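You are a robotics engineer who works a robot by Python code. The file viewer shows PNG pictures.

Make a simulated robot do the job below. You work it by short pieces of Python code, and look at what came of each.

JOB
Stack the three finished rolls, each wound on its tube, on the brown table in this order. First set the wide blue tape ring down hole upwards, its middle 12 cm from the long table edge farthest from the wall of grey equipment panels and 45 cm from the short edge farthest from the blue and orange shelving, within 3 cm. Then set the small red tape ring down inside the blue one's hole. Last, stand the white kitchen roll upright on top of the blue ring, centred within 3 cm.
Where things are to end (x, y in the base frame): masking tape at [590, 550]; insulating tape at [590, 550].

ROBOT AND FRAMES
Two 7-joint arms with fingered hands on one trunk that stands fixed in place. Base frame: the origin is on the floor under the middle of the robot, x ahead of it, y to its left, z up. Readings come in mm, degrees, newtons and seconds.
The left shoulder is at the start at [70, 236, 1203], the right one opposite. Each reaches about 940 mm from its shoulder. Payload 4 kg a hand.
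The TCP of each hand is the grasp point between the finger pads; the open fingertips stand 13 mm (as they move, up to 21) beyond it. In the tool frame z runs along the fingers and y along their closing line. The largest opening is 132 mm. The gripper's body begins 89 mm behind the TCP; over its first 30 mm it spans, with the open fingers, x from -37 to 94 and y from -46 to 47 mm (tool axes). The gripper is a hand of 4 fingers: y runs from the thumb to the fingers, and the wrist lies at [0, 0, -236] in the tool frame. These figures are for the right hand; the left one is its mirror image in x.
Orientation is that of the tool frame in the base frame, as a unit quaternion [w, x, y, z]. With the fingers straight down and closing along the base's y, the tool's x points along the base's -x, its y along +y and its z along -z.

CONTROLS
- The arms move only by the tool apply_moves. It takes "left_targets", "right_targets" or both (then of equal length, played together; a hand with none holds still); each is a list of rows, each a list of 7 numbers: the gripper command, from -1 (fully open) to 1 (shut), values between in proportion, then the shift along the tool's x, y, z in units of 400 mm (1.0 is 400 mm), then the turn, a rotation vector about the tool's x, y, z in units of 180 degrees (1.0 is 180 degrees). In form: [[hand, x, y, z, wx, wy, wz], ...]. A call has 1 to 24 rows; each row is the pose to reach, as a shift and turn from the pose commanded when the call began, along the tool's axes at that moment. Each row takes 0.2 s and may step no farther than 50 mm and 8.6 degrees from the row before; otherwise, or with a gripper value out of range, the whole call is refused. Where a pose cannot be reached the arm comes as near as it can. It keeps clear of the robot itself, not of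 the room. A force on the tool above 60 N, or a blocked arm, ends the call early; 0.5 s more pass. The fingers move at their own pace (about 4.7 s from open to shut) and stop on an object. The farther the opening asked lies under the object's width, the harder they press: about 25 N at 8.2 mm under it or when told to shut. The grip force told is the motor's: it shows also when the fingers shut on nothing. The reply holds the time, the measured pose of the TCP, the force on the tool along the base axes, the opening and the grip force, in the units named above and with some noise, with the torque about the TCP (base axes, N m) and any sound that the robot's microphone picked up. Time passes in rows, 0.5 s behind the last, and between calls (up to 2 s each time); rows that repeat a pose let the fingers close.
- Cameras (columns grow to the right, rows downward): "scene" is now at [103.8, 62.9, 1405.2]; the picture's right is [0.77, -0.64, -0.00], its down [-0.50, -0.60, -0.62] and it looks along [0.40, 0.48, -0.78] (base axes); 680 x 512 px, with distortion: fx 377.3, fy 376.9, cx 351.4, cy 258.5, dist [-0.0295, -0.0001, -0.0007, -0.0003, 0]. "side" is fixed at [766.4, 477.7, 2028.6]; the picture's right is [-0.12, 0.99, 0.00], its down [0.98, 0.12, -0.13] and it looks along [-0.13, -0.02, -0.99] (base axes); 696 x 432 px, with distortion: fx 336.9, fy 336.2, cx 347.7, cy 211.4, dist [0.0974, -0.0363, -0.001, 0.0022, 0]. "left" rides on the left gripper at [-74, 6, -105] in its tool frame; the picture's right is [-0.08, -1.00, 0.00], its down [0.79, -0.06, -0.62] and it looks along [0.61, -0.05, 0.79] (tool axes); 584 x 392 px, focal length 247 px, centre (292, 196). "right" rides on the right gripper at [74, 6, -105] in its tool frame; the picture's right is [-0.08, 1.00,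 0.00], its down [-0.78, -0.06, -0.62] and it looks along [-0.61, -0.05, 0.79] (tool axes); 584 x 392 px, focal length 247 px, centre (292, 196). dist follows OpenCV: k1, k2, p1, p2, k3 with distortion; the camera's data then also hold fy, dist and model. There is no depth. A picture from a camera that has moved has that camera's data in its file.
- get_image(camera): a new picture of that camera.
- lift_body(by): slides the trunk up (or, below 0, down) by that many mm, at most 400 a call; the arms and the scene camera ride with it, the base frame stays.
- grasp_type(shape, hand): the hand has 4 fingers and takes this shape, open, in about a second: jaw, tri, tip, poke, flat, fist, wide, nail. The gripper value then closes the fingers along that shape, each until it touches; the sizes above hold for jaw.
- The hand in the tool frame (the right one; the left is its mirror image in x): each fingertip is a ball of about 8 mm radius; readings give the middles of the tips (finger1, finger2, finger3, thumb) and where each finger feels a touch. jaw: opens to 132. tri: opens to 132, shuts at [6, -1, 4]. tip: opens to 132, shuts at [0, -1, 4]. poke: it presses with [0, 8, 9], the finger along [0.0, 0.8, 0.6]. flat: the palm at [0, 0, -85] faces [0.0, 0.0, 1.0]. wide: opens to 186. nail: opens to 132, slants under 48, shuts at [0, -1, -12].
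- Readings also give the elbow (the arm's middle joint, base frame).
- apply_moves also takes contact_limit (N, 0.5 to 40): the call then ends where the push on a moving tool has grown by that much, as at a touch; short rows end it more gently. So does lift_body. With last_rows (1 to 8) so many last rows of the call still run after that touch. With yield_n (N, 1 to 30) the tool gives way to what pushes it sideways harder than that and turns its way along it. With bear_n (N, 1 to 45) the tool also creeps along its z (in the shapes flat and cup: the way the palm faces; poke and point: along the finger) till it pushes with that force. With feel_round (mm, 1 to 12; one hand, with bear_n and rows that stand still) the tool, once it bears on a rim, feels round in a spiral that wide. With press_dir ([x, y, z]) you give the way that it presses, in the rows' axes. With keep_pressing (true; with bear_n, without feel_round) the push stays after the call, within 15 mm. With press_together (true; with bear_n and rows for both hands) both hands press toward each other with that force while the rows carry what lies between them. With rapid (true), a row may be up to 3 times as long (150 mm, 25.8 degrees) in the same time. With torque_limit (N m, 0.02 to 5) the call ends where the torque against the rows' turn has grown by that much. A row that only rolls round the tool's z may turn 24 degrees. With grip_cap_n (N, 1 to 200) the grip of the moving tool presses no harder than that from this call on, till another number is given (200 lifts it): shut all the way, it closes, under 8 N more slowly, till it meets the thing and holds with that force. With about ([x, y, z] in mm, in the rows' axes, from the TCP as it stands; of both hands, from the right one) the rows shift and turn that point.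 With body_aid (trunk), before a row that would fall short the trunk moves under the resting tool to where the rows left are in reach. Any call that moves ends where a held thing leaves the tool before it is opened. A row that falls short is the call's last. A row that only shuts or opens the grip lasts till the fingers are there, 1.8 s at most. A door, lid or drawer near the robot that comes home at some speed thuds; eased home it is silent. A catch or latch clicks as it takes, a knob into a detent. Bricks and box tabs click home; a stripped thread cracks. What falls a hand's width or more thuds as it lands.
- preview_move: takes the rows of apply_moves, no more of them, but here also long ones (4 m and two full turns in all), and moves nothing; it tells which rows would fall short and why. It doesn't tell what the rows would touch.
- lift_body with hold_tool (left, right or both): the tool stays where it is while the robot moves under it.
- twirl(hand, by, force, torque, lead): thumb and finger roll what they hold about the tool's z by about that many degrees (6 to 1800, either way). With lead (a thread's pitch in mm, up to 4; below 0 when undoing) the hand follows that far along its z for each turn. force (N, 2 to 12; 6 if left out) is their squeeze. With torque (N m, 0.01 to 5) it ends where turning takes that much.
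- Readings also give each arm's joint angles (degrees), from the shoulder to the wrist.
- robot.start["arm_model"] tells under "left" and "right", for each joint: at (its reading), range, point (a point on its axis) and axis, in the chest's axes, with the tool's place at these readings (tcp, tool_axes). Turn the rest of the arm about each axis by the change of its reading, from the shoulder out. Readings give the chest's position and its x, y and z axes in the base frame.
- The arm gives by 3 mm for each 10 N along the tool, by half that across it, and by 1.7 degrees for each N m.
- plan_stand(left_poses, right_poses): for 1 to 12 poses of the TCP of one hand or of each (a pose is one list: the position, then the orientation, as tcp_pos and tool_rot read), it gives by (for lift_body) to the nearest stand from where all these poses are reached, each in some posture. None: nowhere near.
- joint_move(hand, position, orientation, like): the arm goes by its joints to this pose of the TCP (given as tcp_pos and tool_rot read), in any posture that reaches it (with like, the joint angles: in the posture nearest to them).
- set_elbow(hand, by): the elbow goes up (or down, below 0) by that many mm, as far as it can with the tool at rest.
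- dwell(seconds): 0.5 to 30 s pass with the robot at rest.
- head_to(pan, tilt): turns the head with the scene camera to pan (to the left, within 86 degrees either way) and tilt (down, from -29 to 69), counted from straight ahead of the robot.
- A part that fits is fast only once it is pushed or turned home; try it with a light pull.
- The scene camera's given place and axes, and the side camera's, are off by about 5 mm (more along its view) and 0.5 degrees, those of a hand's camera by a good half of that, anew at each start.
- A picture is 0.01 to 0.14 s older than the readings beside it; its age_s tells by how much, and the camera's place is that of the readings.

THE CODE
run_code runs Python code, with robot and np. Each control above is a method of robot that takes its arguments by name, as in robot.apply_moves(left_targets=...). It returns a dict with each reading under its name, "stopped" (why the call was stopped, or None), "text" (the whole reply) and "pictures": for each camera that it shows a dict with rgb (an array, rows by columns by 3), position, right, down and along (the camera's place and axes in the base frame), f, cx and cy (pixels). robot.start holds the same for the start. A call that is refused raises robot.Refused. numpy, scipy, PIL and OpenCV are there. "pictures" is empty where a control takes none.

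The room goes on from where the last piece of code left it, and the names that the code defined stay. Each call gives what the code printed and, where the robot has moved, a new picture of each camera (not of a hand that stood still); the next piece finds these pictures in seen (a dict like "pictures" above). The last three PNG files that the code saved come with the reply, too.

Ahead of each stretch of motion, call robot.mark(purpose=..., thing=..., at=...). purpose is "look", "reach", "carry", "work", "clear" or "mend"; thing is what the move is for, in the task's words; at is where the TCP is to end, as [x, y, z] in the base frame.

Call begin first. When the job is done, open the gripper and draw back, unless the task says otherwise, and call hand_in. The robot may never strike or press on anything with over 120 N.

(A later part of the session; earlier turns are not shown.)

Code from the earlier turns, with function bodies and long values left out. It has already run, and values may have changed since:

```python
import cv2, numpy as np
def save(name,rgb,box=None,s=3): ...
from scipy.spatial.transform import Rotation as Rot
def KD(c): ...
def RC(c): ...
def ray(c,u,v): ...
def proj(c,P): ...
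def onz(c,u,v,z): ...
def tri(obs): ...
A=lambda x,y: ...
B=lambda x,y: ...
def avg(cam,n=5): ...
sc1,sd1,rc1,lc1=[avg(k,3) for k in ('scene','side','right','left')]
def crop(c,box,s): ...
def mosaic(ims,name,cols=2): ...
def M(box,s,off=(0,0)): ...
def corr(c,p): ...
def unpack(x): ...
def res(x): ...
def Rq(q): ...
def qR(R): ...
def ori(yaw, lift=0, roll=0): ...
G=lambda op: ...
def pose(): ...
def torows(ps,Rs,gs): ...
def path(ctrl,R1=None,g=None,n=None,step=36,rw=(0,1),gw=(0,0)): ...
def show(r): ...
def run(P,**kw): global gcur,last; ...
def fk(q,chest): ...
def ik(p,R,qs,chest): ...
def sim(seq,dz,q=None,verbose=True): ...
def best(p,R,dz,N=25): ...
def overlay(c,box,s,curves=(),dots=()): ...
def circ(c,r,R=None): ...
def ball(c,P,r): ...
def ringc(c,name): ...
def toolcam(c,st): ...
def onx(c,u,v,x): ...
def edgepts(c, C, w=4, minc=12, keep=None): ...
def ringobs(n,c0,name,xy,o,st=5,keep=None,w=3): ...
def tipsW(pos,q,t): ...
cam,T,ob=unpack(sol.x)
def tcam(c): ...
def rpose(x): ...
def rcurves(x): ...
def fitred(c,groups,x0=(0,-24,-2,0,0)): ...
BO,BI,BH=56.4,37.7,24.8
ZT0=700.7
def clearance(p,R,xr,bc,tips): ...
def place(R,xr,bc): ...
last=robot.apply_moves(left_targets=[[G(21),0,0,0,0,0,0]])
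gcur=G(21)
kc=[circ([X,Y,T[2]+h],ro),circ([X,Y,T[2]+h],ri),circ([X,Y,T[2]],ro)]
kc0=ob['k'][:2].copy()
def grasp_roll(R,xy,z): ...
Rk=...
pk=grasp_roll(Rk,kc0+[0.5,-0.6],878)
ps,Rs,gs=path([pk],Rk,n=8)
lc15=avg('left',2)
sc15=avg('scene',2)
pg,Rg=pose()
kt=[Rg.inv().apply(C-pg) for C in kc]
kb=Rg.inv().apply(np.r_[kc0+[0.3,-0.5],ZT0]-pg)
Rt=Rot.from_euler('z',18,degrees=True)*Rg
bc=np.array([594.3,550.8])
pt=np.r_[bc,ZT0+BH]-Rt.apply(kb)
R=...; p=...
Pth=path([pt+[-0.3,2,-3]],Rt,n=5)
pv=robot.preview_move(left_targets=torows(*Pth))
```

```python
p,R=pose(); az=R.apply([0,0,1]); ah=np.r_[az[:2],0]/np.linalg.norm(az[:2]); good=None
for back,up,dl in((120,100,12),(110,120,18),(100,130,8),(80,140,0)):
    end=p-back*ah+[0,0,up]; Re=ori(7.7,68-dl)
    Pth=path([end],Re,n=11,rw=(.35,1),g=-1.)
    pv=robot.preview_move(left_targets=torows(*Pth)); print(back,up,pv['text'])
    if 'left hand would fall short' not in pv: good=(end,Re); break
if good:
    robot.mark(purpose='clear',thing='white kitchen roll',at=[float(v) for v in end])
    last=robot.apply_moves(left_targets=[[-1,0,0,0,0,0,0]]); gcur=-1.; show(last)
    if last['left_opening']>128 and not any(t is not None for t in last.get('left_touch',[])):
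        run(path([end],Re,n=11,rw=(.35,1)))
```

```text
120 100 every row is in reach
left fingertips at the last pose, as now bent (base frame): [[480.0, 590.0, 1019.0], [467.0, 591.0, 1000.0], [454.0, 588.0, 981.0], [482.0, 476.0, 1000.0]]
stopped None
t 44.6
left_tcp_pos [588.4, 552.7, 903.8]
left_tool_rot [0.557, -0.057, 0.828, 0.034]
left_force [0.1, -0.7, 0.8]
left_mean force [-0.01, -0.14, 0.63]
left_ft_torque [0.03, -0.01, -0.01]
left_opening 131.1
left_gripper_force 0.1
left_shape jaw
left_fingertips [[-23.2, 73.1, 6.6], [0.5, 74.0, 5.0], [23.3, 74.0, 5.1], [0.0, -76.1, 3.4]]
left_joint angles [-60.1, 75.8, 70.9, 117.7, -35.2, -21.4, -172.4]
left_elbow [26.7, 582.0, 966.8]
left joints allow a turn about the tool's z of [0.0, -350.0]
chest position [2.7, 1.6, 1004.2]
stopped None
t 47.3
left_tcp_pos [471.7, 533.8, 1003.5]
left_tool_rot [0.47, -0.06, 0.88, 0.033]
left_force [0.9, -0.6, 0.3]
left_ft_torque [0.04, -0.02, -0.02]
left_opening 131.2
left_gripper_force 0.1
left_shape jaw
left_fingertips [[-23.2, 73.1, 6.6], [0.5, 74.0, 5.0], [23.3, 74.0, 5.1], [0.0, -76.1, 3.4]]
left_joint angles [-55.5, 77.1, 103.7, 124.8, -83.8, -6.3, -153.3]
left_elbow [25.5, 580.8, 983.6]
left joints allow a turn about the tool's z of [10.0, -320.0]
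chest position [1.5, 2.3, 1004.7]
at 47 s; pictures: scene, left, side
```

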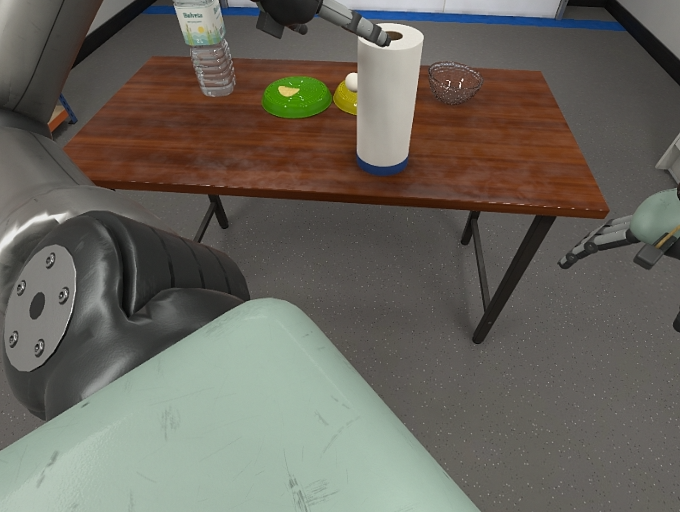

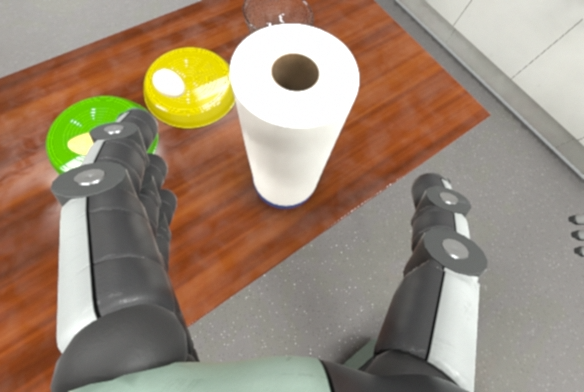

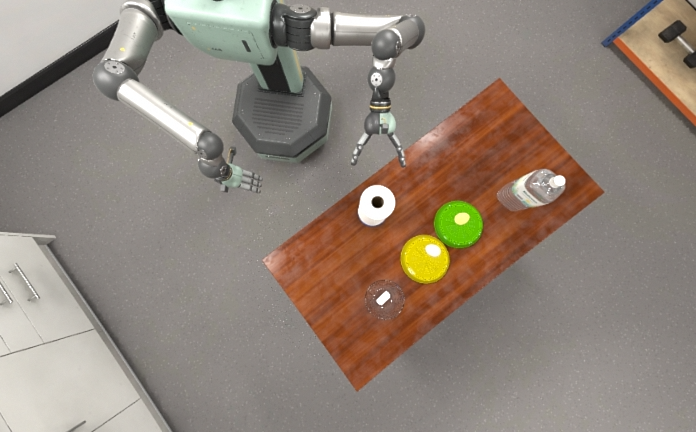

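```python
scF,sdF,lcF=[avg(k,2) for k in('scene','side','left')]
top,e=tri([(corr(sdF,cam['side']),377.3,201.5),(corr(lcF,cam['left']),295,72.5),(corr(scF,cam['scene']),391,35.5)]); print('roll top',top,e,'off blue',top[:2]-bc)
a=np.radians(T[3]); d=bc-T[:2]; print('blue from long / short edge',d@[np.cos(a),np.sin(a)],d@[-np.sin(a),np.cos(a)])
cs=[circ([*bc,ZT0],BO),circ([*bc,ZT0+BH],BO),circ([*bc,ZT0+BH+229.6],55.6)]
overlay(corr(scF,cam['scene']),(280,0,480,190),6,cs).save('a.png')
mosaic([crop(sd1,(240,60,620,400),2),crop(sdF,(240,60,620,400),2)],'b.png')
```

```text
roll top [591.79 549.68 954.49] [1.0, 0.3, 0.7] off blue [-2.51 -1.12]
blue from long / short edge 118.13438473782561 451.2722567712293
at 47 s; pictures: a.png, b.png
```

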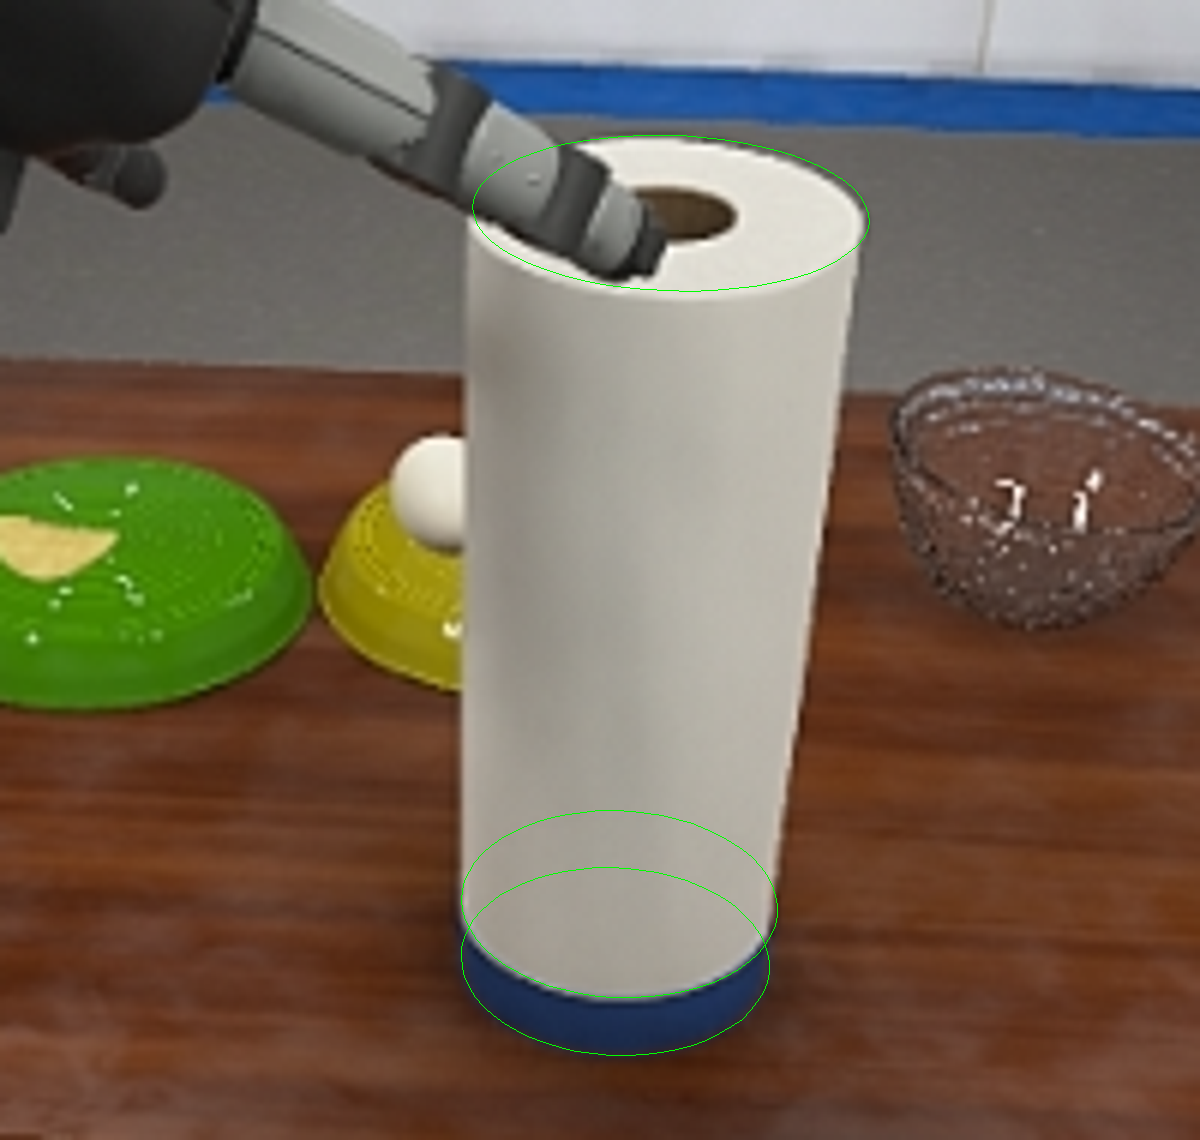

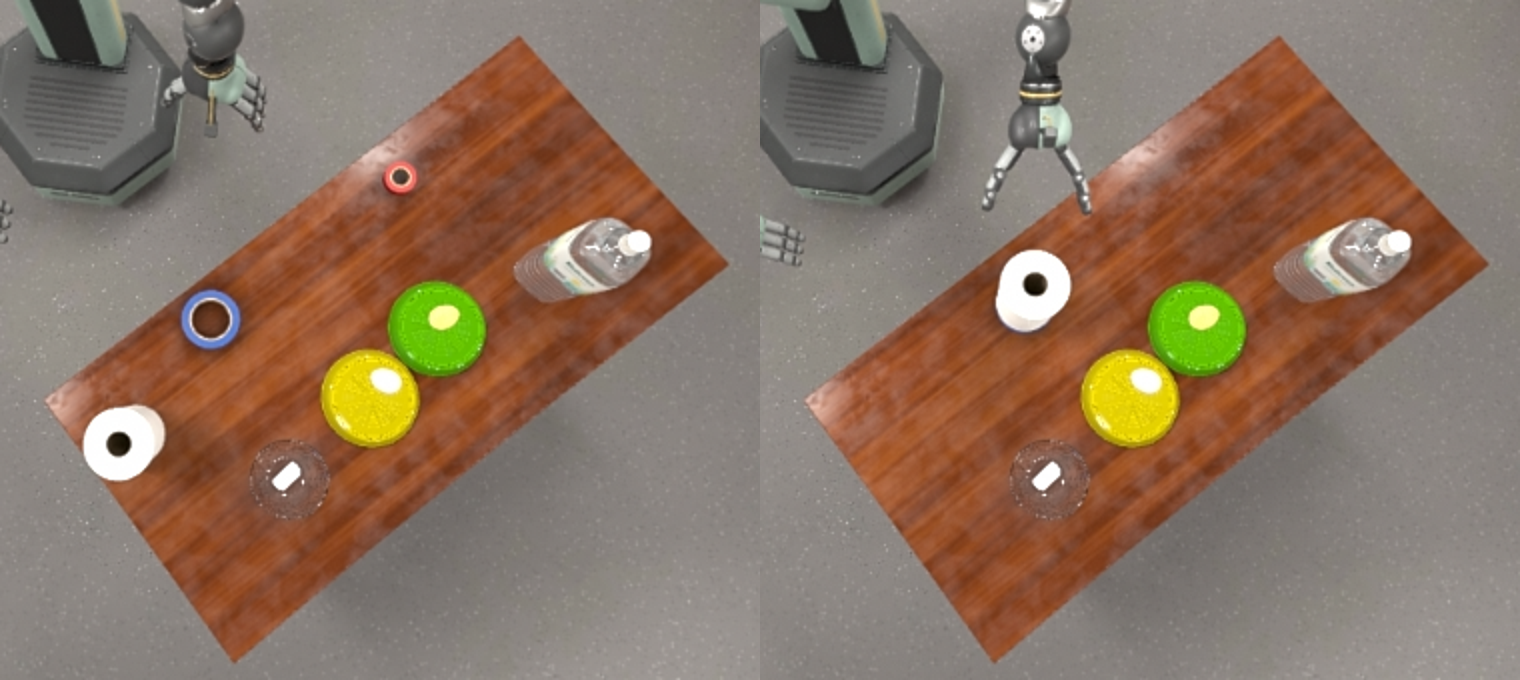

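Request:
hand_in()

```text
Handed in.
```

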